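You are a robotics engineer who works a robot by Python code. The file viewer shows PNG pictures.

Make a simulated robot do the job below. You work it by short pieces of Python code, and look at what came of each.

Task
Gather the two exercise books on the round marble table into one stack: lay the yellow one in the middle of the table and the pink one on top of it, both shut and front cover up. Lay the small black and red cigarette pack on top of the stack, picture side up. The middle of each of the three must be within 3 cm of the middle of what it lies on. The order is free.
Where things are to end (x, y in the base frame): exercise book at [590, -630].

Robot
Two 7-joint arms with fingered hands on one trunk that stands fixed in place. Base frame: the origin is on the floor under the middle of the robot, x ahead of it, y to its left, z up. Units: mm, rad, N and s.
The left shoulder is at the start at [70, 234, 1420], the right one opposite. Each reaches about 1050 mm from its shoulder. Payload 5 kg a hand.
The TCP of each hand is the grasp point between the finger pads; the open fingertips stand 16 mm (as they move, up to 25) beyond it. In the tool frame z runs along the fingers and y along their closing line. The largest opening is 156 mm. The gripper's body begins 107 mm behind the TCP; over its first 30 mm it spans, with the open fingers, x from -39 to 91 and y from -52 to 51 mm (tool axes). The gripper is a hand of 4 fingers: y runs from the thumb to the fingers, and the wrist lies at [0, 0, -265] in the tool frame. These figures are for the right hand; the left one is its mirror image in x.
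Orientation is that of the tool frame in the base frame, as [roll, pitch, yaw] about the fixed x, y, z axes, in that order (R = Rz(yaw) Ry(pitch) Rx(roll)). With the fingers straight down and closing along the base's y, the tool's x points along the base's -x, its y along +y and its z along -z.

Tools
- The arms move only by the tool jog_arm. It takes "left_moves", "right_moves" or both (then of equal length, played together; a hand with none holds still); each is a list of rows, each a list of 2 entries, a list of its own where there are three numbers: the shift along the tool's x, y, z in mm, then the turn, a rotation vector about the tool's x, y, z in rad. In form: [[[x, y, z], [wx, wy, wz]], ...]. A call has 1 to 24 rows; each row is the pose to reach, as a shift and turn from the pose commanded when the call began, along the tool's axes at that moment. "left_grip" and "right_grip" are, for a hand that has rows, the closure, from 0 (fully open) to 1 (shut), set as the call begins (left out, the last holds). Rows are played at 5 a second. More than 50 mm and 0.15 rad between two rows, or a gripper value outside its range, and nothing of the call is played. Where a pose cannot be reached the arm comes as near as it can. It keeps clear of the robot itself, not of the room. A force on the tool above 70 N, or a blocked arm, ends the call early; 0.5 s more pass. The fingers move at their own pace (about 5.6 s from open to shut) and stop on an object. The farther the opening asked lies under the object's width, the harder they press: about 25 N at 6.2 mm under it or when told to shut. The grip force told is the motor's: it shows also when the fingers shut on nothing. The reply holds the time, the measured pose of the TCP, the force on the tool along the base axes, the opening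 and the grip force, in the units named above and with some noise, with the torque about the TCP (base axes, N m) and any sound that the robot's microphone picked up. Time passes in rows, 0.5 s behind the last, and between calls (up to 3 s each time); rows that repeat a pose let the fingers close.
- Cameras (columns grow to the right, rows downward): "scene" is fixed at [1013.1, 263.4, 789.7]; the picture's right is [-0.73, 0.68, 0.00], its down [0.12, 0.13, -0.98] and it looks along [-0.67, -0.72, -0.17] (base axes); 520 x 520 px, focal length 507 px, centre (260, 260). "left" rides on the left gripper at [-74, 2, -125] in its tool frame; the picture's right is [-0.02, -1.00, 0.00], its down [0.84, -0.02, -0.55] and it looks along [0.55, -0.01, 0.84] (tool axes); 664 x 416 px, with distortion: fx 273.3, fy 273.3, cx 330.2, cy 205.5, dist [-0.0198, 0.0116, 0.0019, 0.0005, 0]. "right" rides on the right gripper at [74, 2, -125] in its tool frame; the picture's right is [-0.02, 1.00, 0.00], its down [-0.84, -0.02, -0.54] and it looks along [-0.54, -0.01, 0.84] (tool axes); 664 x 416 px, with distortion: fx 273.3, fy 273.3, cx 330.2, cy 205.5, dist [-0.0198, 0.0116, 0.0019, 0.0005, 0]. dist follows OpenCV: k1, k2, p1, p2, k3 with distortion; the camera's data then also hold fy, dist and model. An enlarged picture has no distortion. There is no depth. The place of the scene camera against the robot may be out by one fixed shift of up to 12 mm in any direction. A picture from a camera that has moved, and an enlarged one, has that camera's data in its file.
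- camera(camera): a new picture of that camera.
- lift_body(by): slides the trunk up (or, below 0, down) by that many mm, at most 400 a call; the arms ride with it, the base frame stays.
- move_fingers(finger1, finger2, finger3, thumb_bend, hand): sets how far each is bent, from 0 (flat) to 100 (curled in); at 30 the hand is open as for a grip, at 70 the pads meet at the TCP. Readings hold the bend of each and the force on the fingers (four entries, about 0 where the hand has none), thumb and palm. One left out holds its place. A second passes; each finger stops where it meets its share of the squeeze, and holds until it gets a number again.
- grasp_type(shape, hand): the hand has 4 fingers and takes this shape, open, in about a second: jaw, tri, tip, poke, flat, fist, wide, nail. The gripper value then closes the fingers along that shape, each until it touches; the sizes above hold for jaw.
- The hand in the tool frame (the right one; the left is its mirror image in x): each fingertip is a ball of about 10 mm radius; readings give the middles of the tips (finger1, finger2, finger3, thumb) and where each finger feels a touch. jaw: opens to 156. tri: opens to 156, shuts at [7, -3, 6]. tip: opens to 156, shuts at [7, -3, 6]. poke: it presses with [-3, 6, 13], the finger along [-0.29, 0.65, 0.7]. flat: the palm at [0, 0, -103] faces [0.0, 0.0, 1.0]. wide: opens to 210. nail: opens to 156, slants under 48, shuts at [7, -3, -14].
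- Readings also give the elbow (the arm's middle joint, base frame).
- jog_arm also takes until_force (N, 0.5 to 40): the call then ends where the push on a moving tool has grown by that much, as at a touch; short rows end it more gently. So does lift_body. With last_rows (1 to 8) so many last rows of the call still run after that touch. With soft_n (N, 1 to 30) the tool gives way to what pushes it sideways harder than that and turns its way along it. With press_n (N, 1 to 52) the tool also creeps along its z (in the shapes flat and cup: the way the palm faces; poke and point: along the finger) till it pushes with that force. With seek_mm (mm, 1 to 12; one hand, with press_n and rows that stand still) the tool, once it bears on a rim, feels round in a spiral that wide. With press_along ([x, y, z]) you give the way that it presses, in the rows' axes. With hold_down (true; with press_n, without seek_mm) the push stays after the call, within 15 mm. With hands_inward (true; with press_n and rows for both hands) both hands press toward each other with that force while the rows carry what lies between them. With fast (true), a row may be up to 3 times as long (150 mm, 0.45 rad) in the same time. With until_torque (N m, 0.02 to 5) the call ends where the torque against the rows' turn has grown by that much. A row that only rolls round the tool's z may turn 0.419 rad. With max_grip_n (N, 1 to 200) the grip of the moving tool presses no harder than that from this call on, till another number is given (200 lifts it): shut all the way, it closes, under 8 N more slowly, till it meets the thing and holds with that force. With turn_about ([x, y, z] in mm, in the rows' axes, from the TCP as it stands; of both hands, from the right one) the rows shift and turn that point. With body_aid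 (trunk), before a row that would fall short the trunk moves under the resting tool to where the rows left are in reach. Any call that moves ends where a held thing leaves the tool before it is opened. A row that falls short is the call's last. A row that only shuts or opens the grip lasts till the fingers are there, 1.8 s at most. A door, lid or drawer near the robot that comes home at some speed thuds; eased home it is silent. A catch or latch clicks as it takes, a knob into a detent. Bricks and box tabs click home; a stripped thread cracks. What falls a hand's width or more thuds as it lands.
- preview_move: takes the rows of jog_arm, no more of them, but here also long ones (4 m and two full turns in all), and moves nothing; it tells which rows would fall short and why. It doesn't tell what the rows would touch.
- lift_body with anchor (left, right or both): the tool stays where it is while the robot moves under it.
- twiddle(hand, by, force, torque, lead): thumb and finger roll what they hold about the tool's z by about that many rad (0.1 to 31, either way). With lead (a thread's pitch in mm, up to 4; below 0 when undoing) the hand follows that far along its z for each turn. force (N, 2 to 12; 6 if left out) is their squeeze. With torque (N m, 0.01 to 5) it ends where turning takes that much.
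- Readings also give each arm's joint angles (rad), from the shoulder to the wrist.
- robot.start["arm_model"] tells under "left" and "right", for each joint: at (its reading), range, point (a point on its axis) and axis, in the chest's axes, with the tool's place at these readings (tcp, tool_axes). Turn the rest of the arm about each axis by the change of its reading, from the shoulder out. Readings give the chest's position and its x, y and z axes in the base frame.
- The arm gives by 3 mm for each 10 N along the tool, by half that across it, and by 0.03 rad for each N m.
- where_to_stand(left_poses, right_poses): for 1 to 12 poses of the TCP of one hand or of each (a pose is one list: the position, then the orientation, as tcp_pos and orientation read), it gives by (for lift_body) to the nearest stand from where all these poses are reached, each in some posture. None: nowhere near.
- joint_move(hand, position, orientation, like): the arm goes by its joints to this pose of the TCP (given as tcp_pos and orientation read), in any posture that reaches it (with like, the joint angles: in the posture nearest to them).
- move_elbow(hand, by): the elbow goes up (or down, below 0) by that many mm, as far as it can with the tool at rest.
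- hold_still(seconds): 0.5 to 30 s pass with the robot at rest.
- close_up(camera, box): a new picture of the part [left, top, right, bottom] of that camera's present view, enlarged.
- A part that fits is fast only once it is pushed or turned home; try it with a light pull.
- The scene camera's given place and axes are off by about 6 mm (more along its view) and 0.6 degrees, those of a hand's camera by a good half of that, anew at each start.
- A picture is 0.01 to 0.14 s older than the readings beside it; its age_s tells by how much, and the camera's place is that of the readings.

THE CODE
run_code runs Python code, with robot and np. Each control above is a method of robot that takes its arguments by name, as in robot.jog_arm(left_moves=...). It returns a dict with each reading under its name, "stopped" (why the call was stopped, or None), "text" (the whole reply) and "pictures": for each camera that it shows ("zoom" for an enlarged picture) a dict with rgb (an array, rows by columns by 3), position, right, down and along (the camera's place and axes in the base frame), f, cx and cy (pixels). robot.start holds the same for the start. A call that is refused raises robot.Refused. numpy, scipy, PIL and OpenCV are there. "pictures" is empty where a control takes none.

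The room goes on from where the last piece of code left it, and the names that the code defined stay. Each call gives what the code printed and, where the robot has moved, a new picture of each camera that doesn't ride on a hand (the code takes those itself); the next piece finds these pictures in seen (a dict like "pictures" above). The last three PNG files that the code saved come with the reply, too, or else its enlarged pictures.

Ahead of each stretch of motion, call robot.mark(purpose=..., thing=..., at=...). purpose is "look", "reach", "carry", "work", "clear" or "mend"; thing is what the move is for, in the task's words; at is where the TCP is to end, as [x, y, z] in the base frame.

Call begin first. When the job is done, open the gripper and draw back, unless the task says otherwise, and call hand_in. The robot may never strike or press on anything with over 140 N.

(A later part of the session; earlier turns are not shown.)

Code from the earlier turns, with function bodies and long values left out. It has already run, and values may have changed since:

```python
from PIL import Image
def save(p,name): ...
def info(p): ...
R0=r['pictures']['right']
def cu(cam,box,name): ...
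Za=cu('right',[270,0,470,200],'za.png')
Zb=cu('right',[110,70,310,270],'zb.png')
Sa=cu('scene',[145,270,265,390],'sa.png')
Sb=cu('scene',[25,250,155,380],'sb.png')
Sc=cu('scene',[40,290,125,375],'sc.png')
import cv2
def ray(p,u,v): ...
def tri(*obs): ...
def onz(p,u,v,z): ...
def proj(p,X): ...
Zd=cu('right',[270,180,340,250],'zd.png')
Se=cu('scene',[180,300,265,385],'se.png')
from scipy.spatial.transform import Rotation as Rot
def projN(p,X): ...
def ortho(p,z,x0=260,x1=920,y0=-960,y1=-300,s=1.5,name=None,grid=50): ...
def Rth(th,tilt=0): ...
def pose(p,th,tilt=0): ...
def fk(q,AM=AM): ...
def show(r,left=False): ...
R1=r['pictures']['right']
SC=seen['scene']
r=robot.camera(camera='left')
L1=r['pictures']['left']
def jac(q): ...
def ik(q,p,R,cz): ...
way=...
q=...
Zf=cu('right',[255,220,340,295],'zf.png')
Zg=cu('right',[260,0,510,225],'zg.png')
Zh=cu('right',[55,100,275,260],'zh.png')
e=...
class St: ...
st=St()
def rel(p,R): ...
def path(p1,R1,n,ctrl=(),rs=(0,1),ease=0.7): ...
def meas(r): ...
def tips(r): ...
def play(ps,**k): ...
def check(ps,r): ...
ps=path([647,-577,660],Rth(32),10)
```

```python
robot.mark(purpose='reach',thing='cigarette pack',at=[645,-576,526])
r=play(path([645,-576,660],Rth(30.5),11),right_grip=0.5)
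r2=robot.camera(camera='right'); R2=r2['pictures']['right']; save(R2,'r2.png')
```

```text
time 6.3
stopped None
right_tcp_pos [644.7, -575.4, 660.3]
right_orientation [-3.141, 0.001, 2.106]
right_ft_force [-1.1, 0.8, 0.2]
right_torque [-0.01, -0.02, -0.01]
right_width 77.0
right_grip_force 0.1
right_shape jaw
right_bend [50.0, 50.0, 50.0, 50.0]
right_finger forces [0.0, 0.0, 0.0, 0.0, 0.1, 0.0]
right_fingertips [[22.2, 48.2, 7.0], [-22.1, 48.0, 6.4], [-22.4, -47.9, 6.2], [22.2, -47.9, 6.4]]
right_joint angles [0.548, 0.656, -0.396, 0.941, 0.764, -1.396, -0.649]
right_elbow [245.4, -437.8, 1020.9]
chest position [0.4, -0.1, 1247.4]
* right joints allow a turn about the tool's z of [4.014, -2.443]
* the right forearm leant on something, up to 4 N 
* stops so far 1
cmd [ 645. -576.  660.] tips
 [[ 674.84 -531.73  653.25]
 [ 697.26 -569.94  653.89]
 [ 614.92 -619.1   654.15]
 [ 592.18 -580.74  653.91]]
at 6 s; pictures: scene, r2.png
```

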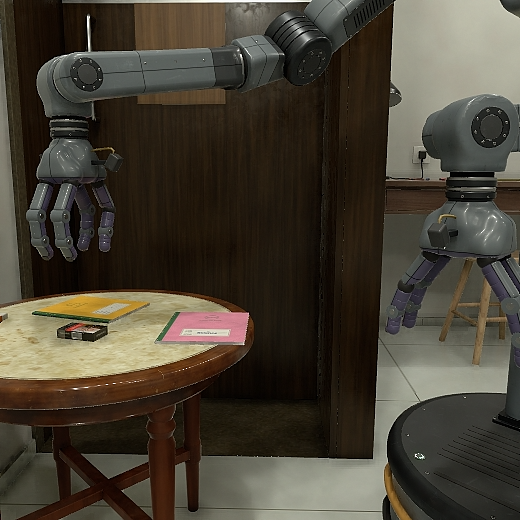

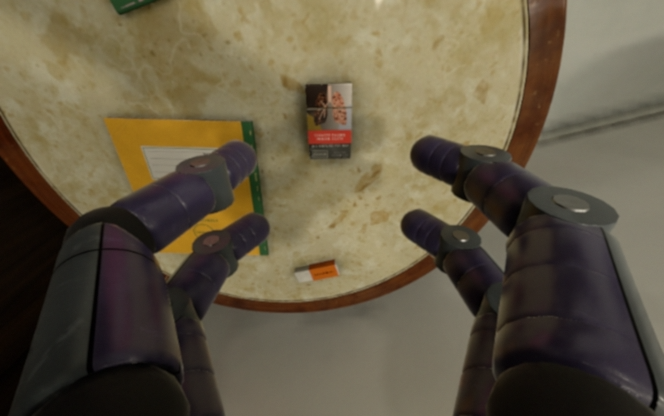

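```python
Zi=cu('right',[280,70,380,170],'zi.png');info(Zi)
Zj=cu('right',[95,105,355,295],'zj.png');info(Zj)
# table height from the marble's pattern in three views
for z in [494,496,498,500,502,504]:
    out=[]
    for (x0,y0) in [(540,-600),(700,-700),(620,-510),(720,-580)]:
        ims=[cv2.GaussianBlur(ortho(p,z,x0,x0+60,y0,y0+70,2,grid=0)[...,2].astype(np.float32),(0,0),2) for p in (R0,R1,R2)]
        w=cv2.createHanningWindow(ims[0].shape[::-1],cv2.CV_32F)
        for a in (0,1):
            M=np.eye(2,3,dtype=np.float32)
            try: cc,M=cv2.findTransformECC(ims[a],ims[2],M,cv2.MOTION_TRANSLATION); out.append(np.round([M[0,2]/2,-M[1,2]/2],1))
            except Exception as e: out.append(None)
    print(z,*out)
```

```text
{'position': array([ 608.7, -512.2,  783. ]), 'right': array([ 0.87,  0.49, -0.  ]), 'down': array([ 0.41, -0.73,  0.54]), 'along': array([ 0.26, -0.47, -0.84]), 'f': 1122.7, 'cx': 332.9, 'cy': 560.9, 'age_s': 0.134}
{'position': array([ 608.7, -512.2,  783. ]), 'right': array([ 0.87,  0.49, -0.  ]), 'down': array([ 0.41, -0.73,  0.54]), 'along': array([ 0.26, -0.47, -0.84]), 'f': 591.2, 'cx': 562.2, 'cy': 220.7, 'age_s': 0.134}
494 [ 2.6 -3. ] [-1.  -5.9] [-1.3 -7.2] [-3.4 -4.2] None None None None
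496 [-2.6 -9. ] [-3.3 -7. ] [-0.4 -6.9] [-1.8 -4.1] None None None None
498 [ 4.5 -2.9] [ 1.6 -0.6] [ 0.5 -6.5] [-0.2 -4. ] None None None None
500 [ 5.1 -3.1] [ 0.4 -6.4] [ 1.4 -6.1] [ 1.5 -3.9] None None None None
502 [ 6.5 -3.1] [ 3.7 -5.8] [ 2.3 -5.7] [ 3.1 -3.8] [-22.6 -13.8] None None None
504 [ 7.8 -2.9] [ 5.  -5.9] [ 3.2 -5.3] [ 4.6 -3.7] None None None None
at 6 s; pictures: zi.png, zj.png
```

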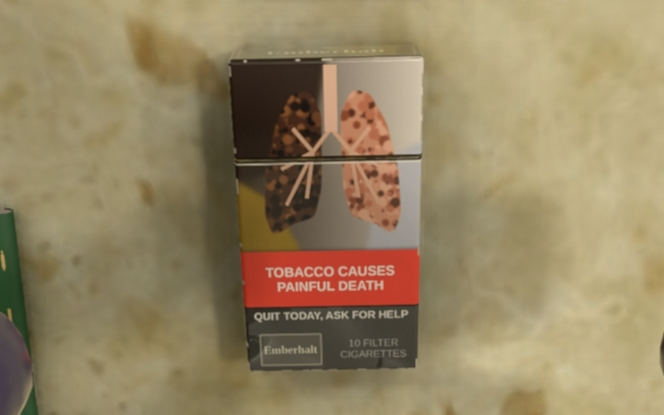

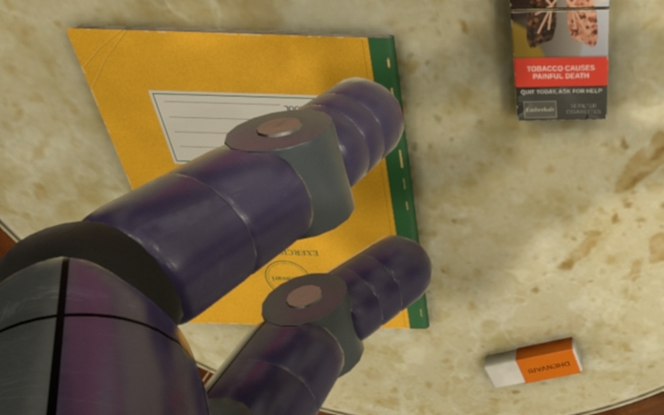

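```python
from scipy.optimize import least_squares
OBS=[]
def add(p,g,**pts):
    for k,uv in pts.items(): OBS.append((p,g,k,uv))
add(Zd,0,K1=(388,107),K2=(465,209),K3=(266,311),K4=(182,217))
add(Zf,1,K1=(398,130),K2=(492,239),K3=(261,344),K4=(160,246))
add(Zi,2,K1=(229,59),K2=(423,56),K3=(416,368),K4=(249,370))
add(Sc,'s',K1=(413,220),K2=(331,263),K3=(103,240),K4=(196,200))
add(Zb,0,Y1=(343,55),Y2=(463,218),Y4=(164,177))
add(Zh,1,Y1=(356,48),Y2=(569,298),Y4=(81,236))
add(Zj,2,Y1=(67,29),Y2=(368,38),Y3=(411,327))
add(Sb,'s',Y1=(499,210),Y2=(349,278),Y3=(43,244),Y4=(223,183))
add(Za,0,Pa=(408,181),Pb=(314,274),Pc=(349,309),Pd=(443,224),P1=(501,222),P3=(170,187),P2=(348,356),P4=(327,-3))
add(Zg,1,Pa=(422,197),Pb=(306,302),Pc=(346,341),Pd=(463,246),P1=(533,248),P3=(134,203),P2=(344,389))
add(Sa,'s',Pa=(371,257),Pb=(165,255),Pc=(149,285),Pd=(365,288),P1=(431,313),P3=(155,182),P2=(71,308),P4=(451,186))
def corr(p,c):
    Rc=np.stack([p['right'],p['down'],p['along']],1);R2_=Rc@Rot.from_rotvec(c[3:]).as_matrix()
    q=dict(p);q['position']=p['position']+Rc@c[:3];q['right'],q['down'],q['along']=R2_.T;return q
def bundle(zt=None):
    names=sorted({o[2] for o in OBS});G=sorted({o[1] for o in OBS if o[1]!='s'})
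    X0=[tri(*[(o[0],*o[3]) for o in OBS if o[2]==n])[0] for n in names]
    def un(x): return x[:6],x[6:12],x[12:12+6*len(G)].reshape(-1,6),x[12+6*len(G):-2].reshape(-1,3),x[-2],x[-1]
    def f(x):
        ch,cs,cg,X,zb,zk=un(x);res=[]
        for p,g,k,uv in OBS:
            q=corr(p,cs if g=='s' else ch+cg[G.index(g)]);res+=list((proj(q,X[names.index(k)])-uv)/1.5)
        res+=list(ch/[2,2,2.5,.004,.004,.004])+list(cs/[7,7,9,.007,.007,.007])+list((cg/[.7,.7,.7,.0015,.0015,.0015]).ravel())
        for n,P_ in zip(names,X):
            if n[0]=='K':res.append((P_[2]-zk)/.2)
            elif n[0] in 'PY':res.append((P_[2]-zb)/.3)
        if zt: res.append((zb-zt)/.7)
        return np.array(res)
    s=least_squares(f,np.r_[np.zeros(12+6*len(G)),np.ravel(X0),505,516],x_scale='jac')
    ch,cs,cg,X,zb,zk=un(s.x);sd=np.sqrt(np.diag(np.linalg.inv(s.jac.T@s.jac)))
    print('cost',s.cost,len(s.fun),'ch',ch[:3],ch[3:]*1000,'cs',cs[:3],cs[3:]*1000,'zb',zb,sd[-2],'zk',zk)
    return ch,cs,dict(zip(names,X)),zb,zk
ch,cs,PT,zb,zk=bundle()
for k,v in PT.items():print(k,v)
def drop(p,X,uv):
    zs=np.linspace(0,30,301);return zs[np.argmin([abs(proj(p,X-[0,0,z])[1]-proj(p,X)[1]-uv) for z in zs])]
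print('thick',drop(corr(Se,cs),PT['P1'],19.5),drop(corr(Sb,cs),PT['Y1'],11.5),drop(corr(Sc,cs),PT['K2'],54))
for uv in [(394,38),(428,327),(485,357),(573,338),(581,374),(494,388)]: print(onz(corr(Zj,ch),*uv,zb-2))
for uv in [(124,216),(335,398)]: print(onz(corr(Zg,ch),*uv,zb-2))
```

```text
cost 16.51821438464921 150 ch [-1.21 -1.97 -2.3 ] [ 0.52 -4.33 -1.88] cs [1.85 1.92 1.55] [ 5.09  8.59 -3.22] zb 504.67517517986107 2.858606955698671 zk 515.6491099317487
K1 [ 605.4  -557.96  515.65]
K2 [ 641.95 -536.53  515.67]
K3 [ 679.63 -600.07  515.67]
K4 [ 642.85 -621.65  515.6 ]
P1 [ 463.06 -350.16  504.66]
P2 [ 562.53 -450.52  504.64]
P3 [ 433.12 -580.31  504.65]
P4 [ 333.82 -479.4   504.66]
Pa [ 433.87 -419.97  504.71]
Pb [ 496.1  -480.95  504.7 ]
Pc [ 523.9  -452.97  504.67]
Pd [ 462.12 -391.01  504.66]
Y1 [ 438.96 -689.82  504.62]
Y2 [ 563.54 -624.27  504.77]
Y3 [ 648.72 -786.43  504.68]
Y4 [ 523.57 -851.85  504.67]
thick 5.6000000000000005 6.5 15.8
[ 574.17 -618.74  502.68]
[ 658.01 -782.73  502.68]
[ 701.34 -789.21  502.68]
[ 743.83 -745.43  502.68]
[ 765.14 -771.8   502.68]
[ 719.57 -813.46  502.68]
[ 440.56 -588.1   502.68]
[ 571.12 -456.03  502.68]
at 6 s; pictures: none, as the robot has not moved
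```

```python
robot.mark(purpose='reach',thing='cigarette pack',at=[643,-580,518])
r=robot.lift_body(by=-105); show(r,True)
if not r['stopped']:
    r=robot.lift_body(by=-110,anchor='both'); show(r,True)
st.p,st.R=meas(r); st.r=r
r2=robot.camera(camera='right'); R3=r2['pictures']['right']; save(R3,'r3.png');info(R3)
```

```text
time 8.1
stopped None
right_tcp_pos [644.7, -574.3, 556.4]
right_orientation [3.14, 0.003, 2.106]
right_ft_force [-0.8, -0.3, -0.5]
right_torque [0.0, 0.0, 0.01]
right_width 77.1
right_grip_force 0.0
right_shape jaw
right_bend [50.0, 50.0, 50.0, 50.0]
right_finger forces [0.1, 0.0, 0.1, 0.1, 0.1, 0.1]
right_fingertips [[22.2, 48.2, 7.0], [-22.1, 48.0, 6.4], [-22.4, -47.9, 6.2], [22.2, -47.9, 6.4]]
right_joint angles [0.541, 0.658, -0.391, 0.953, 0.763, -1.4, -0.646]
right_elbow [242.8, -440.8, 914.1]
chest position [0.0, 0.1, 1142.9]
left_tcp_pos [368.6, -25.0, 468.7]
left_joint angles [-0.276, -0.087, -0.665, 1.653, -0.237, -1.487, 2.225]
left_elbow [1.8, 185.5, 800.5]
left_ft_force [0.6, -0.3, -0.6]
* stops so far 1
time 10.2
stopped None
right_tcp_pos [644.9, -574.5, 556.2]
right_orientation [3.14, 0.003, 2.106]
right_ft_force [0.2, -0.1, -0.7]
right_torque [-0.02, 0.0, 0.01]
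right_width 77.1
right_grip_force 0.1
right_shape jaw
right_bend [50.0, 50.0, 50.0, 50.0]
right_finger forces [0.1, 0.1, 0.0, 0.0, 0.1, 0.1]
right_fingertips [[22.2, 48.2, 7.0], [-22.1, 48.0, 6.4], [-22.4, -47.9, 6.2], [22.2, -47.9, 6.4]]
right_joint angles [0.504, 0.744, -0.318, 1.178, 0.794, -1.574, -0.581]
right_elbow [224.8, -460.7, 842.5]
chest position [-0.4, -0.0, 1057.7]
left_tcp_pos [369.1, -25.1, 468.7]
left_joint angles [-0.304, -0.106, -0.693, 1.855, -0.274, -1.679, 2.194]
left_elbow [-7.5, 176.0, 720.4]
left_ft_force [-1.0, 0.2, 0.7]
* left hand out of reach, approached as far as the arm can row 1
* stops so far 1
{'position': array([ 608.2, -511.4,  680.1]), 'right': array([0.87, 0.49, 0.  ]), 'down': array([ 0.41, -0.73,  0.55]), 'along': array([ 0.27, -0.47, -0.84]), 'f': 273.3, 'cx': 330.2, 'cy': 205.5, 'fy': 273.3, 'dist': array([-0.02,  0.01,  0.  ,  0.  ,  0.  ]), 'model': 'radial', 'age_s': 0.141}
at 10 s; pictures: scene, r3.png
```

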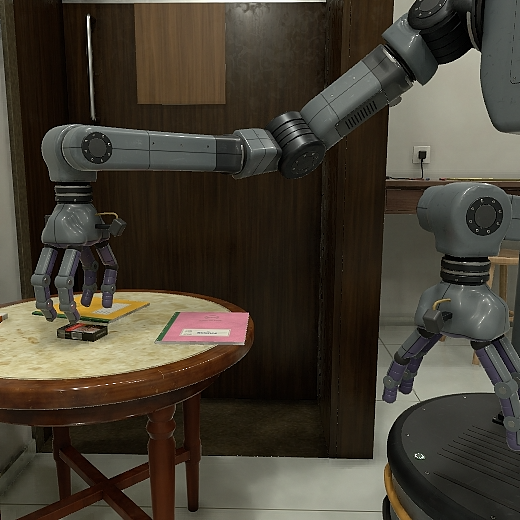

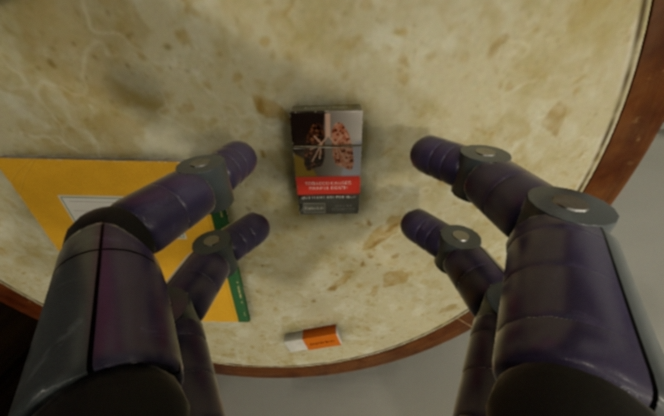

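```python
Zk=cu('right',[260,90,400,230],'zk.png');info(Zk)
for k in ['K1','K2','K3','K4']: print(k,proj(corr(Zk,ch),PT[k]))
pv=robot.preview_move(right_moves=[[[0,0,0],[0,0,0]]]);print(pv.keys(),pv['text']);print(tips(st.r))
print(robot.preview_move(right_moves=[rel([549,-736,512],Rth(27.5))])['text'])
```

```text
{'position': array([ 608.2, -511.4,  680.1]), 'right': array([0.87, 0.49, 0.  ]), 'down': array([ 0.41, -0.73,  0.55]), 'along': array([ 0.27, -0.47, -0.84]), 'f': 805.5, 'cx': 332.8, 'cy': 342.8, 'age_s': 0.141}
K1 [214.02  69.57]
K2 [425.53  65.21]
K3 [414.43 368.42]
K4 [244.11 371.06]
dict_keys(['stopped', 'text', 'every row is in reach', 'right fingertips at the last pose, as now bent (base frame)', 'pictures']) every row is in reach
right fingertips at the last pose, as now bent (base frame): [[674.0, -531.0, 549.0], [697.0, -569.0, 549.0], [614.0, -618.0, 549.0], [592.0, -580.0, 549.0]]
[[ 675.06 -530.83  549.21]
 [ 697.48 -569.04  549.94]
 [ 615.14 -618.21  549.99]
 [ 592.39 -579.85  549.66]]
every row is in reach
right fingertips at the last pose, as now bent (base frame): [[580.0, -694.0, 505.0], [601.0, -733.0, 505.0], [515.0, -778.0, 506.0], [495.0, -739.0, 506.0]]
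at 10 s; pictures: scene, zk.png
```

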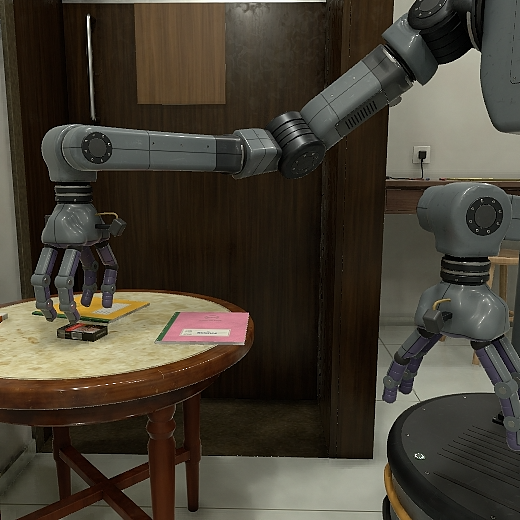

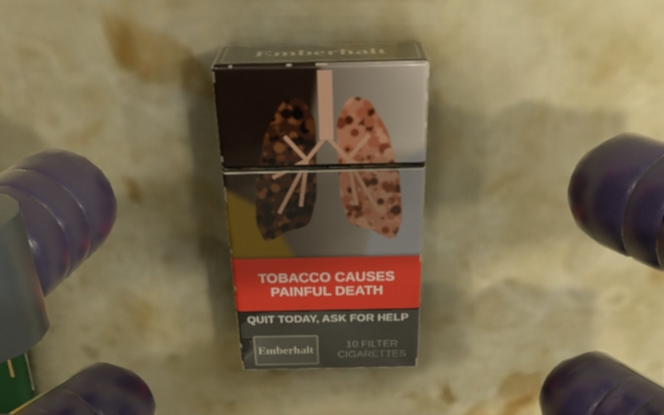

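```python
add(Zk,3,K1=(212,68),K2=(430,63),K3=(417,365),K4=(244,368))
ch,cs,PT,zb,zk=bundle()
for k,v in PT.items():print(k,v)
Sh=cu('scene',[25,260,125,360],'sh.png')
im=Sh['rgb'].copy();q=corr(Sh,cs)
for t in tips(st.r):
    uv=proj(q,t);rad=10*q['f']/((t-q['position'])@q['along']);cv2.circle(im,tuple(int(round(a)) for a in uv),int(round(rad)),(0,255,0),1)
Image.fromarray(im).save('sh.png')
```

```text
cost 20.70799781002104 164 ch [-1.21 -1.98 -2.3 ] [ 0.04 -3.63 -1.66] cs [1.64 1.91 1.15] [ 5.09  8.91 -3.32] zb 504.7253749000509 2.609678530336885 zk 515.7147751332019
K1 [ 605.39 -557.81  515.75]
K2 [ 642.31 -536.13  515.73]
K3 [ 679.84 -599.62  515.71]
K4 [ 642.91 -621.29  515.66]
P1 [ 463.2  -349.86  504.72]
P2 [ 562.71 -450.21  504.69]
P3 [ 433.25 -580.01  504.7 ]
P4 [ 333.95 -479.12  504.71]
Pa [ 433.99 -419.69  504.76]
Pb [ 496.24 -480.66  504.75]
Pc [ 524.06 -452.67  504.72]
Pd [ 462.26 -390.72  504.71]
Y1 [ 439.15 -689.46  504.66]
Y2 [ 563.69 -623.94  504.82]
Y3 [ 648.86 -786.05  504.74]
Y4 [ 523.72 -851.3   504.72]
at 10 s; pictures: sh.png
```

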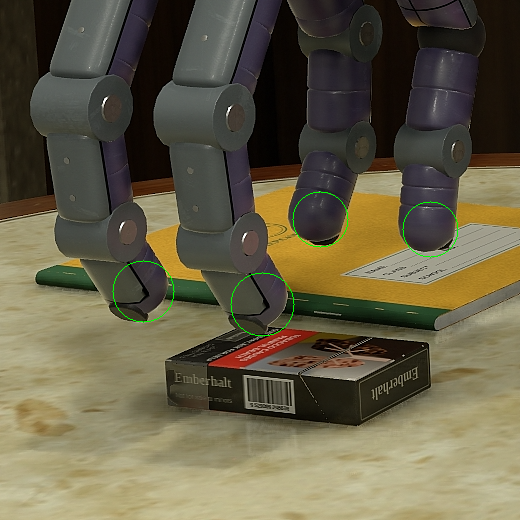

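```python
st.p=np.array([644.4,-574.5,555.6]); st.R=Rth(30.6)
robot.mark(purpose='reach',thing='cigarette pack',at=[643.6,-580.5,517.5])
r=play(path([643.6,-580.8,517],Rth(30.4),5),right_grip=0.62)
if not r['stopped'] and abs(r['right_ft_force'][2])<4:
    r=play([(st.p,st.R)]*2,right_grip=1.0,max_grip_n=8)
Sh=cu('scene',[25,270,125,370],'sh.png')
r2=robot.camera(camera='right'); R4=r2['pictures']['right']; save(R4,'r4.png')
```

```text
time 11.6
stopped None
right_tcp_pos [643.7, -579.3, 515.9]
right_orientation [3.14, 0.003, 2.106]
right_ft_force [0.6, -0.2, 0.0]
right_torque [0.02, 0.0, -0.02]
right_width 58.4
right_grip_force 0.0
right_shape jaw
right_bend [55.0, 55.0, 55.0, 55.0]
right_finger forces [0.3, 0.1, 0.4, 0.0, 0.0, 0.0]
right_fingertips [[21.7, 38.7, 6.2], [-22.2, 38.8, 6.3], [-21.9, -38.8, 5.5], [21.4, -39.6, 7.1]]
right_joint angles [0.517, 0.71, -0.347, 1.073, 0.78, -1.492, -0.618]
right_elbow [231.9, -454.0, 836.0]
chest position [-0.6, 0.2, 1057.7]
* right joints allow a turn about the tool's z of [4.014, -2.443]
* stops so far 1
cmd [ 643.6 -580.8  517. ] tips
 [[ 665.94 -540.91  509.7 ]
 [ 688.41 -578.62  509.73]
 [ 621.51 -617.94  510.4 ]
 [ 598.74 -581.1   508.67]]
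time 13.1
stopped None
right_tcp_pos [643.6, -579.5, 515.5]
right_orientation [3.14, 0.003, 2.106]
right_ft_force [-0.2, -0.1, 0.1]
right_torque [0.01, -0.04, -0.05]
right_width 37.8
right_grip_force 8.5
right_shape jaw
right_bend [60.0, 60.0, 60.0, 61.0]
right_finger forces [7.4, 6.4, 5.9, 0.0, 7.5, 0.1]
right_fingertips [[22.1, 29.2, 5.5], [-22.1, 28.7, 5.2], [-22.1, -28.4, 5.8], [22.4, -26.8, 6.6]]
right_joint angles [0.517, 0.71, -0.347, 1.073, 0.78, -1.492, -0.618]
right_elbow [235.7, -455.1, 840.0]
chest position [-0.5, 0.1, 1057.7]
* left_mean force [-0.06, 0.0, 0.15]
* right_mean force [-0.23, 0.17, 0.67]
* right_touch [[22.2, 22.7, 7.2], [-21.9, 21.4, 6.0], [-22.3, -21.0, 6.0], [22.2, -20.2, 6.6]]
* right joints allow a turn about the tool's z of [4.014, -2.443]
* stops so far 1
cmd [ 643.6 -580.8  517. ] tips
 [[ 657.46 -545.61  509.98]
 [ 679.57 -583.88  510.41]
 [ 630.46 -613.    509.72]
 [ 609.14 -573.91  508.79]]
at 13 s; pictures: scene, sh.png, r4.png
```

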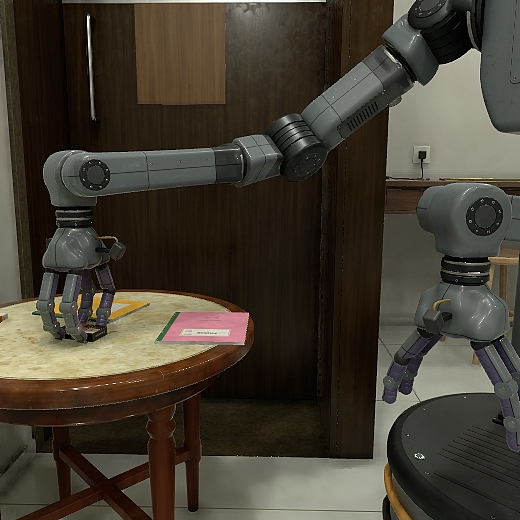

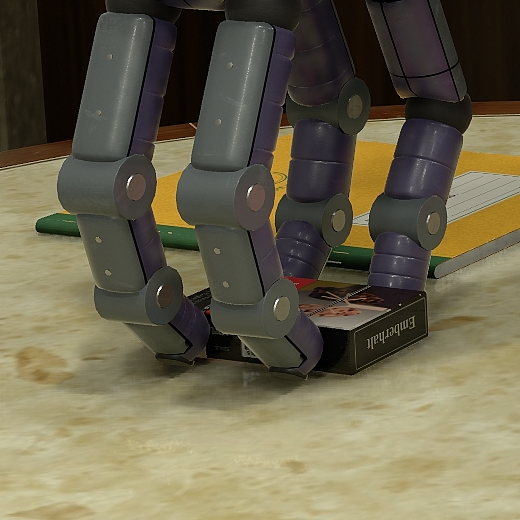

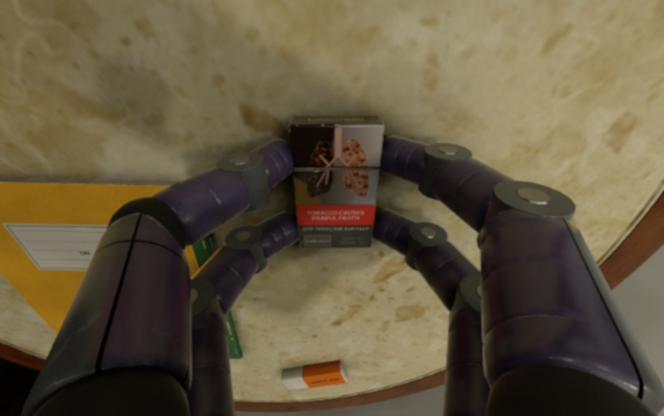

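```python
tgt=np.array([451.6,-470.5,526.5])
ps=path(tgt,Rth(-45.2),16,ctrl=[st.p+[0,0,55],tgt+[0,0,45]],rs=(0.07,0.93),ease=0.5)
check(ps,st.r)
for p,R in ps: print(p,np.degrees(np.arctan2(R[1,1],R[0,1])).round(1))
```

```text
elbow [-225, -232, -244, -261, -281, -303, -324, -343, -359, -369, -376, -379, -378, -376, -373, -374] [  27.39 -401.01  750.26] [-0.24  0.48  0.17  1.95  0.51 -1.74  0.82]
every row is in reach
right fingertips at the last pose, as now bent (base frame): [[488.0, -476.0, 520.0], [456.0, -507.0, 520.0], [416.0, -466.0, 520.0], [448.0, -436.0, 520.0]]
[ 642.84 -580.36  522.86] 30.4
[ 639.76 -578.6   529.69] 27.5
[ 633.38 -574.93  536.85] 23.3
[ 623.05 -569.    543.74] 18.2
[ 608.66 -560.73  549.8 ] 12.4
[ 590.63 -550.37  554.6 ] 6.1
[ 569.85 -538.43  557.81] -0.6
[ 547.6  -525.65  559.25] -7.4
[ 525.35 -512.87  558.87] -14.2
[ 504.57 -500.93  556.76] -20.9
[ 486.54 -490.57  553.13] -27.2
[ 472.15 -482.3   548.32] -33.0
[ 461.82 -476.37  542.74] -38.1
[ 455.44 -472.7   536.89] -42.3
[ 452.36 -470.94  531.29] -45.2
[ 451.6 -470.5  526.5] -45.2
at 13 s; pictures: scene
```

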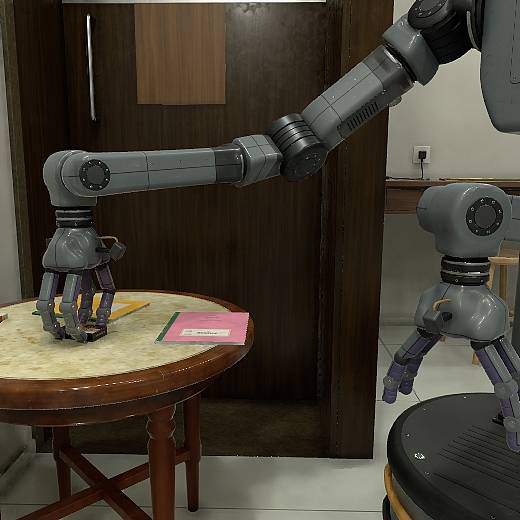

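```python
robot.mark(purpose='carry',thing='cigarette pack',at=[451.6,-470,522])
r=play(ps)
Sh=cu('scene',[145,255,265,375],'sh.png')
r2=robot.camera(camera='right'); R5=r2['pictures']['right']; save(R5,'r5.png')
ortho(corr(R5,ch),zb,300,620,-630,-310,2.5,name='o.png');
```

```text
time 16.6
stopped None
right_tcp_pos [452.3, -471.9, 525.8]
right_orientation [-3.141, 0.002, 0.78]
right_ft_force [-0.3, 0.4, 0.1]
right_torque [-0.01, -0.01, -0.02]
right_width 37.8
right_grip_force 8.1
right_shape jaw
right_bend [60.0, 60.0, 60.0, 61.0]
right_finger forces [7.0, 6.4, 5.9, 0.0, 7.4, 0.0]
right_fingertips [[22.1, 29.2, 5.5], [-22.1, 28.7, 5.2], [-22.1, -28.4, 5.8], [22.4, -26.8, 6.6]]
right_joint angles [-0.232, 0.464, 0.169, 1.941, 0.492, -1.745, 0.813]
right_elbow [30.4, -394.5, 747.3]
chest position [-0.5, 0.1, 1057.7]
* right_touch [[21.4, 22.5, 5.5], [-22.1, 22.7, 5.6], [-22.4, -21.3, 6.6], [23.0, -20.5, 5.9]]
* right joints allow a turn about the tool's z of [2.618, -4.363]
* stops so far 1
cmd [ 451.6 -470.5  526.5] tips
 [[ 488.54 -477.12  520.24]
 [ 456.76 -507.85  520.63]
 [ 416.61 -467.26  520.06]
 [ 449.36 -437.1   519.17]]
at 17 s; pictures: scene, sh.png, r5.png, o.png
```

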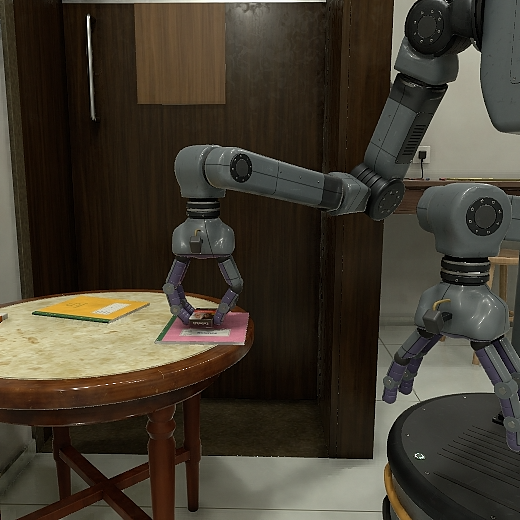

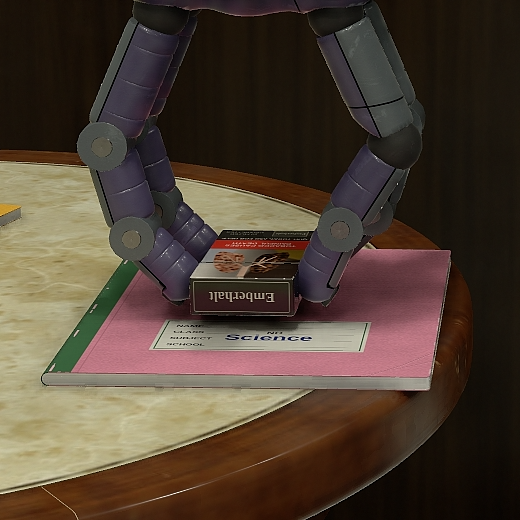

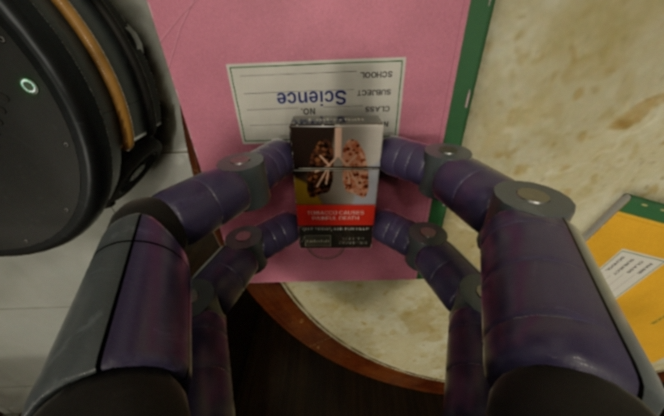

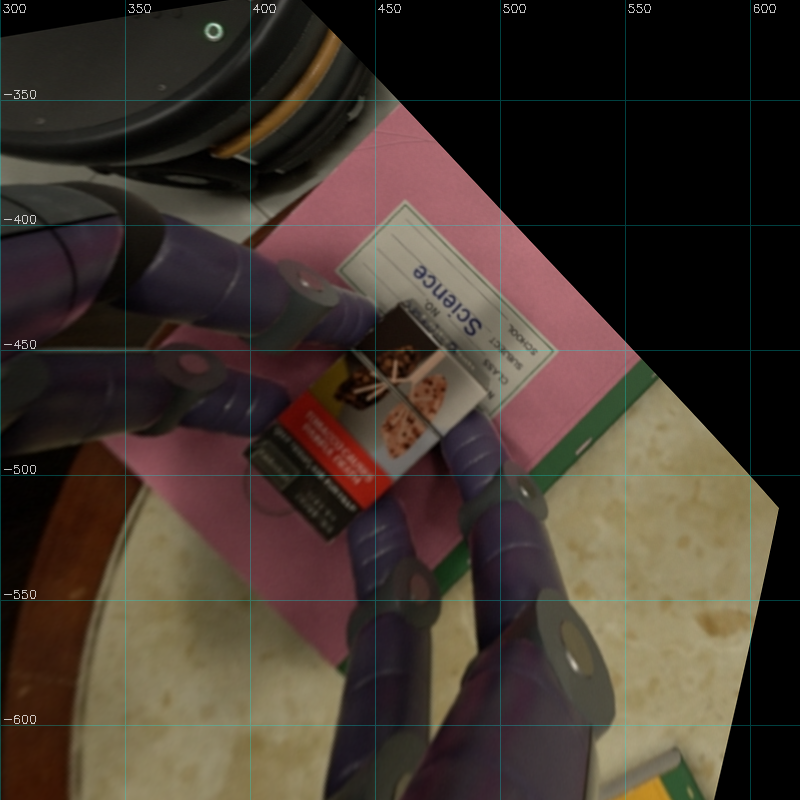

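```python
ps=[(st.p+np.array([0,0.3*min(i,3),-1.4*i]),st.R) for i in range(1,6)]
r=play(ps,until_force=2.5)
Sh=cu('scene',[145,270,265,390],'sh.png')
```

```text
time 18.4
stopped stopped in row 5 (right hand): the force on the tool changed by as much as was asked; the commanded pose now lies on the row's line, as far along as the tool got
right_tcp_pos [451.7, -468.4, 521.5]
right_orientation [-3.14, 0.004, 0.782]
right_ft_force [0.5, 0.5, 1.5]
right_torque [-0.02, -0.03, 0.0]
right_width 37.8
right_grip_force 8.0
right_shape jaw
right_bend [60.0, 60.0, 60.0, 61.0]
right_finger forces [8.4, 6.4, 6.4, 0.0, 7.7, 0.0]
right_fingertips [[22.1, 29.2, 5.5], [-22.1, 28.7, 5.2], [-23.1, -28.9, 6.1], [22.4, -26.8, 6.6]]
right_joint angles [-0.236, 0.461, 0.162, 1.932, 0.487, -1.733, 0.812]
right_elbow [28.4, -393.2, 749.7]
chest position [-0.6, 0.2, 1057.7]
* right_touch [[23.0, 23.5, 7.0], [-21.8, 21.8, 6.0], [-22.4, -20.6, 6.0], [23.2, -19.6, 5.9]]
* right joints allow a turn about the tool's z of [2.618, -4.363]
* stops so far 1
* stopped in row 5 (right hand) the force on the tool changed by as much as was asked; the commanded pose now lies on the row's line, as far along as the tool got
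cmd [ 451.7 -468.4  521.5] tips
 [[ 487.94 -473.55  515.87]
 [ 456.22 -504.35  516.34]
 [ 414.92 -464.18  515.54]
 [ 448.68 -433.61  514.85]]
at 18 s; pictures: scene, sh.png
```

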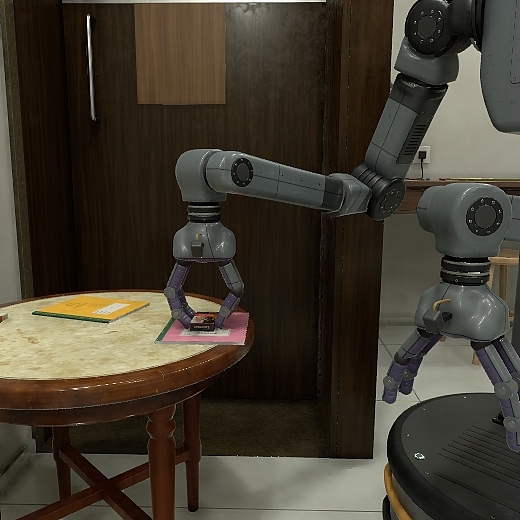

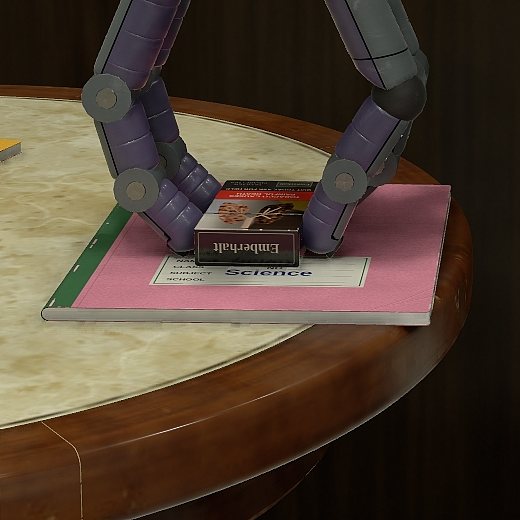

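```python
def resync(r,R):
    # commanded position from rounded preview fingertips, dithered
    T=np.array(r['right_fingertips']).mean(0);rng=np.random.default_rng(0);out=[]
    for i in range(6):
        d=rng.uniform(-1,1,3)
        pv=robot.preview_move(right_moves=[[list(map(float,d)),[0,0,0]]])
        k=[k for k in pv if 'fingertips' in k][0]
        out.append(np.array(pv[k]).mean(0)-R@(T+d))
    return np.mean(out,0),np.std(out,0)
st.R=Rth(-45.2);print(resync(st.r,st.R)); st.p=np.array([451.6,-469.6,521.5])
tgt=np.array([548.7,-735.1,555])
ps=[(st.p,st.R)]*2+path(tgt,Rth(27.65),18,ctrl=[st.p+[0,0,55],st.p+[0,0,60],tgt+[0,0,25]],rs=(0.25,1),ease=0.5)
check(ps,st.r)
for p,R in ps: print(p,np.degrees(np.arctan2(R[1,1],R[0,1])).round(1))
```

```text
(array([ 451.6 , -469.79,  519.94]), array([0.13, 0.08, 0.19]))
elbow [-366, -366, -366, -367, -367, -366, -368, -374, -380, -386, -392, -394, -394, -388, -378, -364, -350, -337, -330, -328] [ 181.99 -509.63  869.14] [ 0.39  0.92 -0.16  1.03  0.91 -1.5  -0.81]
every row is in reach
right fingertips at the last pose, as now bent (base frame): [[565.0, -702.0, 548.0], [584.0, -741.0, 548.0], [533.0, -768.0, 548.0], [514.0, -728.0, 548.0]]
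[ 451.6 -469.6  521.5] -45.2
[ 451.6 -469.6  521.5] -45.2
[ 451.61 -469.63  528.29] -45.2
[ 451.74 -469.99  535.97] -45.2
[ 452.22 -471.28  543.93] -45.2
[ 453.39 -474.48  551.59] -45.2
[ 455.66 -480.71  558.52] -43.7
[ 459.46 -491.09  564.41] -39.9
[ 465.07 -506.43  569.07] -35.2
[ 472.61 -527.05  572.42] -29.7
[ 481.94 -552.57  574.47] -23.6
[ 492.66 -581.87  575.27] -17.1
[ 504.12 -613.2   574.92] -10.5
[ 515.51 -644.36  573.55] -3.7
[ 526.01 -673.05  571.34] 2.9
[ 534.86 -697.25  568.45] 9.2
[ 541.55 -715.56  565.1 ] 15.0
[ 545.91 -727.47  561.55] 20.1
[ 548.12 -733.51  558.08] 24.4
[ 548.7 -735.1  555. ] 27.7
at 18 s; pictures: scene
```

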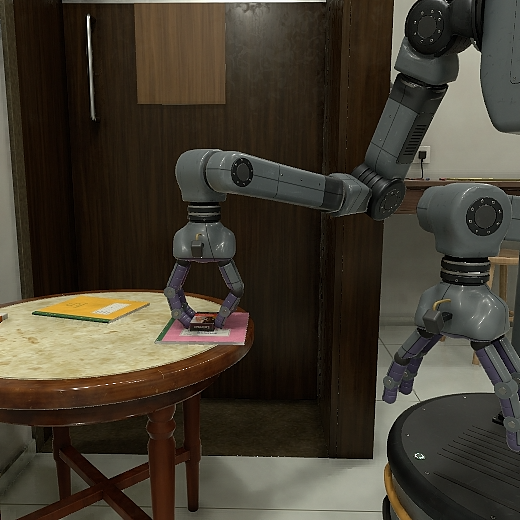

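```python
st.p=np.array([451.6,-469.8,520.0])
robot.mark(purpose='clear',thing='cigarette pack',at=[451.6,-469.8,521])
r=play([(st.p+[0,0,1.2],st.R)]*2,right_grip=0.63)
if r['right_width']>50:
    robot.mark(purpose='reach',thing='yellow exercise book',at=[548.7,-735.1,513])
    ps=path(tgt,Rth(27.65),17,ctrl=[st.p+[0,0,55],st.p+[0,0,60],tgt+[0,0,25]],rs=(0.25,1),ease=0.5)
    r=play(ps,right_grip=0.0)
    if not r['stopped']:
        r=robot.grasp_type(shape='wide',hand='right');show(r);st.r=r
r2=robot.camera(camera='right'); R6=r2['pictures']['right']; save(R6,'r6.png')
ortho(corr(R6,ch),zb,390,710,-895,-575,2.5,name='o.png');
Sh=cu('scene',[15,220,175,380],'sh.png')
```

```text
time 19.3
stopped None
right_tcp_pos [450.9, -470.5, 521.4]
right_orientation [-3.14, 0.006, 0.782]
right_ft_force [0.1, 0.1, -0.1]
right_torque [0.0, 0.0, 0.01]
right_width 51.8
right_grip_force 0.1
right_shape jaw
right_bend [56.0, 57.0, 57.0, 57.0]
right_finger forces [0.1, 0.1, 0.0, 0.1, 0.1, 0.0]
right_fingertips [[22.1, 37.3, 6.9], [-21.9, 35.9, 5.7], [-22.4, -35.9, 5.9], [22.1, -35.2, 6.6]]
right_joint angles [-0.232, 0.463, 0.162, 1.93, 0.489, -1.735, 0.812]
right_elbow [29.9, -395.2, 748.7]
chest position [-0.5, 0.1, 1057.7]
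* right joints allow a turn about the tool's z of [2.618, -4.363]
* stops so far 1
cmd [ 451.6 -469.8  521.2] tips
 [[ 492.83 -481.41  514.31]
 [ 460.63 -511.42  515.77]
 [ 409.68 -460.83  515.69]
 [ 441.74 -429.97  514.72]]
time 23.2
stopped None
right_tcp_pos [549.1, -735.1, 556.4]
right_orientation [3.141, -0.002, 2.049]
right_ft_force [1.0, 0.1, -0.3]
right_torque [-0.01, 0.01, -0.02]
right_width 154.5
right_grip_force 0.0
right_shape jaw
right_bend [30.0, 30.0, 30.0, 30.0]
right_finger forces [0.1, 0.0, 0.0, 0.1, 0.0, 0.0]
right_fingertips [[21.9, 86.9, 6.5], [-22.0, 87.2, 6.5], [-21.6, -87.9, 6.0], [22.1, -87.0, 6.0]]
right_joint angles [0.387, 0.913, -0.147, 1.03, 0.901, -1.51, -0.817]
right_elbow [181.8, -509.7, 868.1]
chest position [-0.6, -0.0, 1057.7]
* right joints allow a turn about the tool's z of [4.189, -2.269]
* stops so far 1
cmd [ 548.7 -735.1  555. ] tips
 [[ 616.17 -675.65  550.  ]
 [ 636.64 -714.49  549.91]
 [ 481.   -794.71  550.3 ]
 [ 461.69 -755.5   550.39]]
time 24.1
stopped None
right_tcp_pos [548.9, -735.7, 555.5]
right_orientation [3.141, -0.002, 2.049]
right_ft_force [0.7, -0.8, 1.1]
right_torque [0.02, 0.01, -0.01]
right_width 206.7
right_grip_force 0.1
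right_shape wide
right_bend [7.0, 8.0, 7.0, 0.0]
right_finger forces [0.1, 0.0, 0.0, 0.1, 0.0, 0.1]
right_fingertips [[21.7, 115.1, -10.6], [-21.7, 114.7, -10.8], [-22.7, -115.8, -11.7], [21.8, -115.2, -14.3]]
right_joint angles [0.387, 0.913, -0.147, 1.03, 0.899, -1.508, -0.815]
right_elbow [181.8, -509.7, 868.1]
chest position [-0.5, -0.0, 1057.7]
* stops so far 1
at 24 s; pictures: scene, r6.png, o.png, sh.png
```

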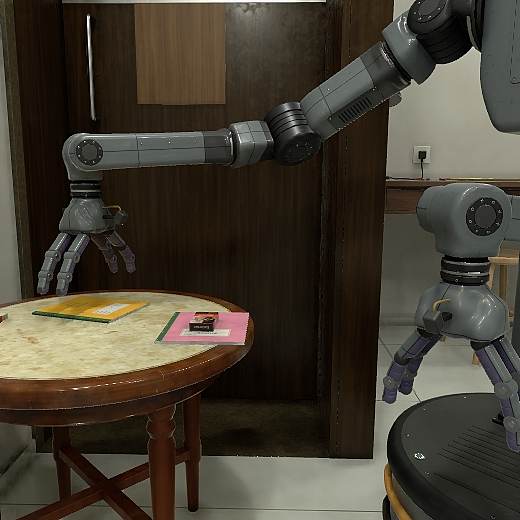

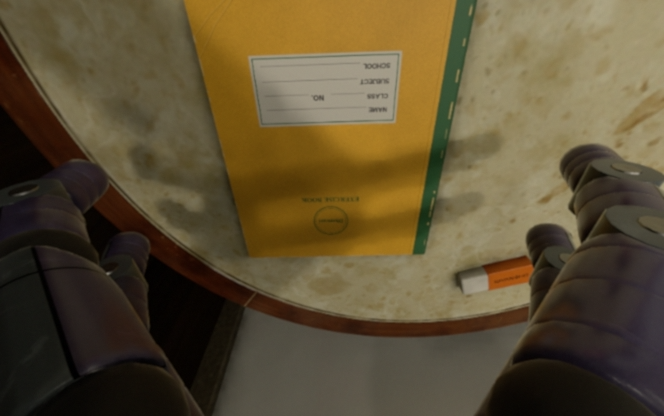

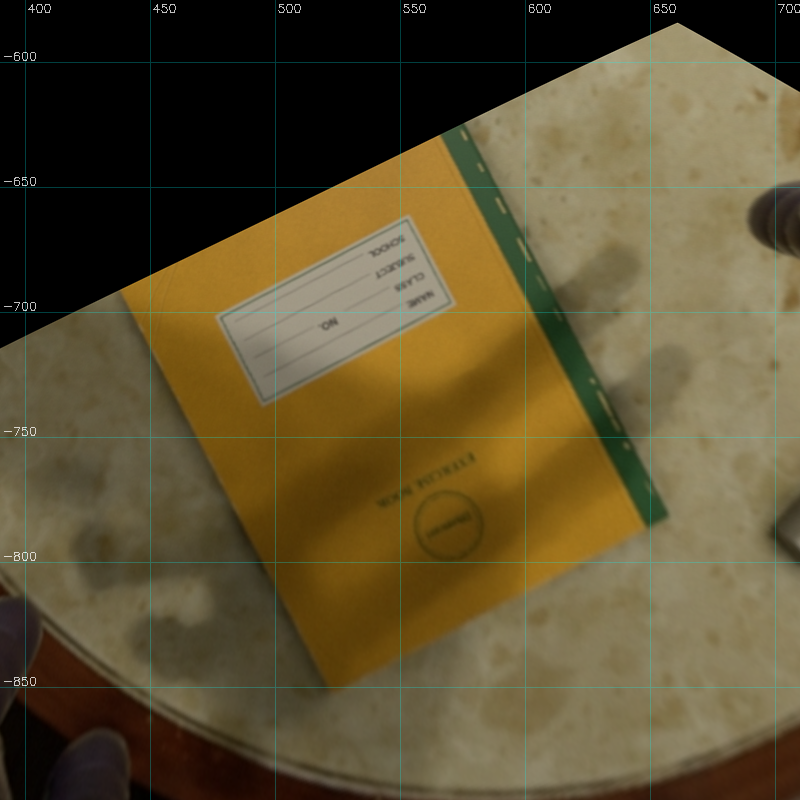

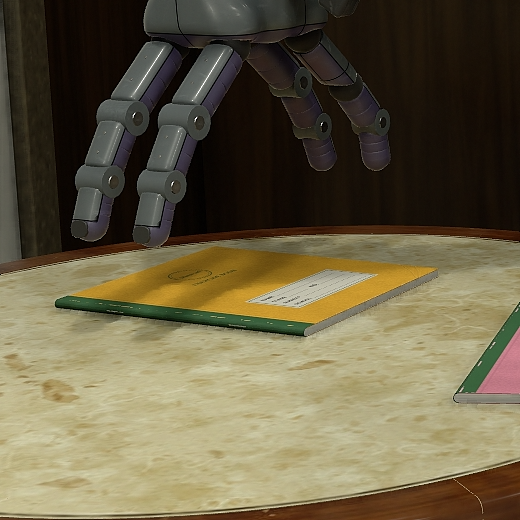

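```python
r=play(path([547.4,-735.3,520],Rth(27.75),7),right_grip=0.215)
r2=robot.camera(camera='right'); R7=r2['pictures']['right']; save(R7,'r7.png')
Sh=cu('scene',[25,265,115,355],'sh.png')
```

```text
time 25.9
stopped None
right_tcp_pos [547.0, -733.7, 519.0]
right_orientation [-3.14, -0.002, 2.055]
right_ft_force [-1.0, 0.0, -0.1]
right_torque [0.01, 0.03, 0.0]
right_width 162.0
right_grip_force 0.1
right_shape wide
right_bend [27.0, 28.0, 28.0, 27.0]
right_finger forces [0.0, 0.0, 0.0, 0.1, 0.0, 0.0]
right_fingertips [[22.1, 91.6, 3.7], [-22.1, 91.7, 3.7], [-21.8, -90.3, 4.1], [22.1, -92.4, 3.4]]
right_joint angles [0.414, 0.874, -0.185, 0.942, 0.883, -1.442, -0.853]
right_elbow [190.0, -500.2, 861.6]
chest position [-0.5, -0.0, 1057.7]
* right joints allow a turn about the tool's z of [4.189, -2.269]
* stops so far 1
cmd [ 547.4 -735.3  520. ] tips
 [[ 617.77 -671.5   515.2 ]
 [ 638.44 -710.57  515.11]
 [ 477.22 -795.02  515.  ]
 [ 454.93 -757.15  515.79]]
at 26 s; pictures: scene, r7.png, sh.png
```

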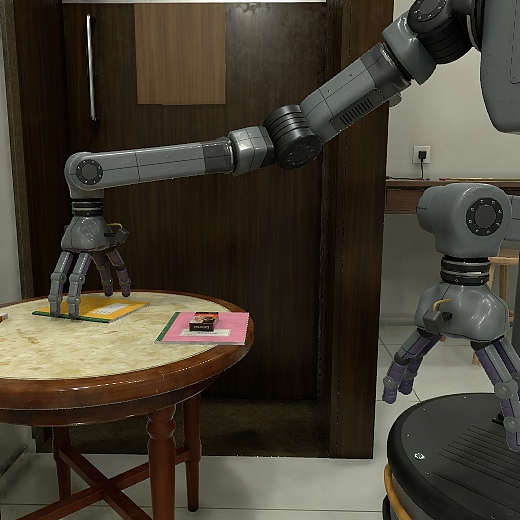

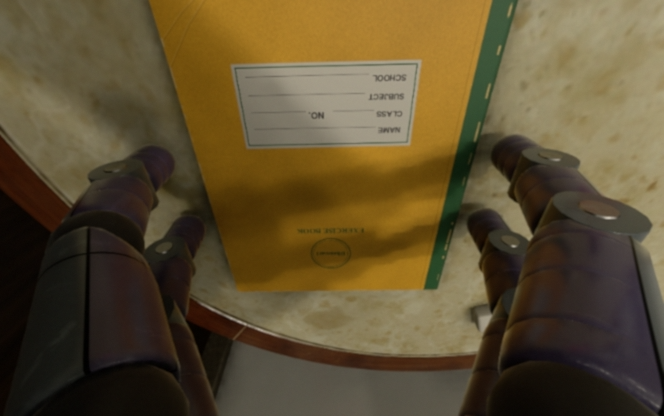

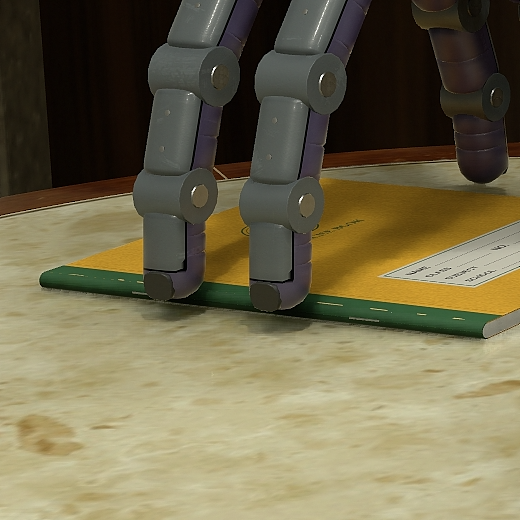

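```python
ps=[(st.p+np.array([0,-0.15*i,-1.6*i]),st.R) for i in range(1,7)]
Rk=st.R
r=play(ps,until_force=2.5)
st.R=Rk; pc,sd=resync(r,Rk); print('resync',pc,sd); st.p=pc
if tips(r)[:,2].mean()<511.5:
    r=play([(st.p,st.R)]*3,right_grip=0.45,max_grip_n=8)
r2=robot.camera(camera='right'); R7=r2['pictures']['right']; save(R7,'r7.png')
Sh=cu('scene',[45,265,135,355],'sh.png')
```

```text
time 27.3
stopped None
right_tcp_pos [547.8, -735.7, 511.9]
right_orientation [-3.14, -0.002, 2.055]
right_ft_force [0.0, -0.3, -1.1]
right_torque [0.0, 0.03, -0.01]
right_width 162.7
right_grip_force 0.0
right_shape wide
right_bend [27.0, 26.0, 26.0, 25.0]
right_finger forces [0.0, 0.0, 0.0, 0.0, 0.1, 0.1]
right_fingertips [[22.2, 92.8, 3.8], [-22.3, 92.3, 4.5], [-21.9, -92.3, 4.3], [21.9, -92.1, 3.7]]
right_joint angles [0.435, 0.862, -0.201, 0.904, 0.878, -1.424, -0.867]
right_elbow [199.4, -495.1, 857.8]
chest position [-0.4, -0.0, 1057.7]
* right joints allow a turn about the tool's z of [4.189, -2.094]
* stops so far 1
cmd [ 547.4 -736.2  510.4] tips
 [[ 619.59 -672.85  508.  ]
 [ 639.86 -712.47  507.21]
 [ 476.29 -798.04  507.7 ]
 [ 456.08 -759.19  508.39]]
resync [ 546.88 -736.33  511.04] [0.07 0.1  0.15]
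time 29.2
stopped stopped in row 3 (right hand): the held thing left the tool; the commanded pose is now the measured one
right_tcp_pos [550.0, -735.9, 516.6]
right_orientation [3.132, 0.001, 2.053]
right_ft_force [1.4, 1.1, 4.4]
right_torque [-0.01, -0.03, -0.06]
right_width 144.1
right_grip_force 4.8
right_shape wide
right_bend [35.0, 35.0, 33.0, 32.0]
right_finger forces [2.4, 2.5, 4.0, 0.1, 0.0, 0.0]
right_fingertips [[22.3, 78.3, 7.0], [-21.2, 78.2, 6.8], [-22.0, -81.0, 5.6], [22.2, -84.3, 5.6]]
right_joint angles [0.426, 0.867, -0.19, 0.922, 0.88, -1.424, -0.859]
right_elbow [194.0, -497.2, 861.9]
chest position [-0.7, 0.5, 1057.7]
* left_mean force [0.07, 0.02, -0.03]
* right_mean force [0.76, 0.68, 3.64]
* right_touch [[22.3, 73.0, 12.4], [-21.7, 72.6, 13.0], [-22.2, -75.7, 12.0], None]
* right joints allow a turn about the tool's z of [4.189, -2.094]
* stops so far 1
* stopped in row 3 (right hand) the held thing left the tool; the commanded pose is now the measured one
cmd [ 550.  -735.9  516.6] tips
 [[ 609.09 -679.81  510.33]
 [ 629.17 -718.4   510.57]
 [ 488.49 -792.93  510.25]
 [ 465.07 -755.3   510.17]]
at 29 s; pictures: scene, r7.png, sh.png
```

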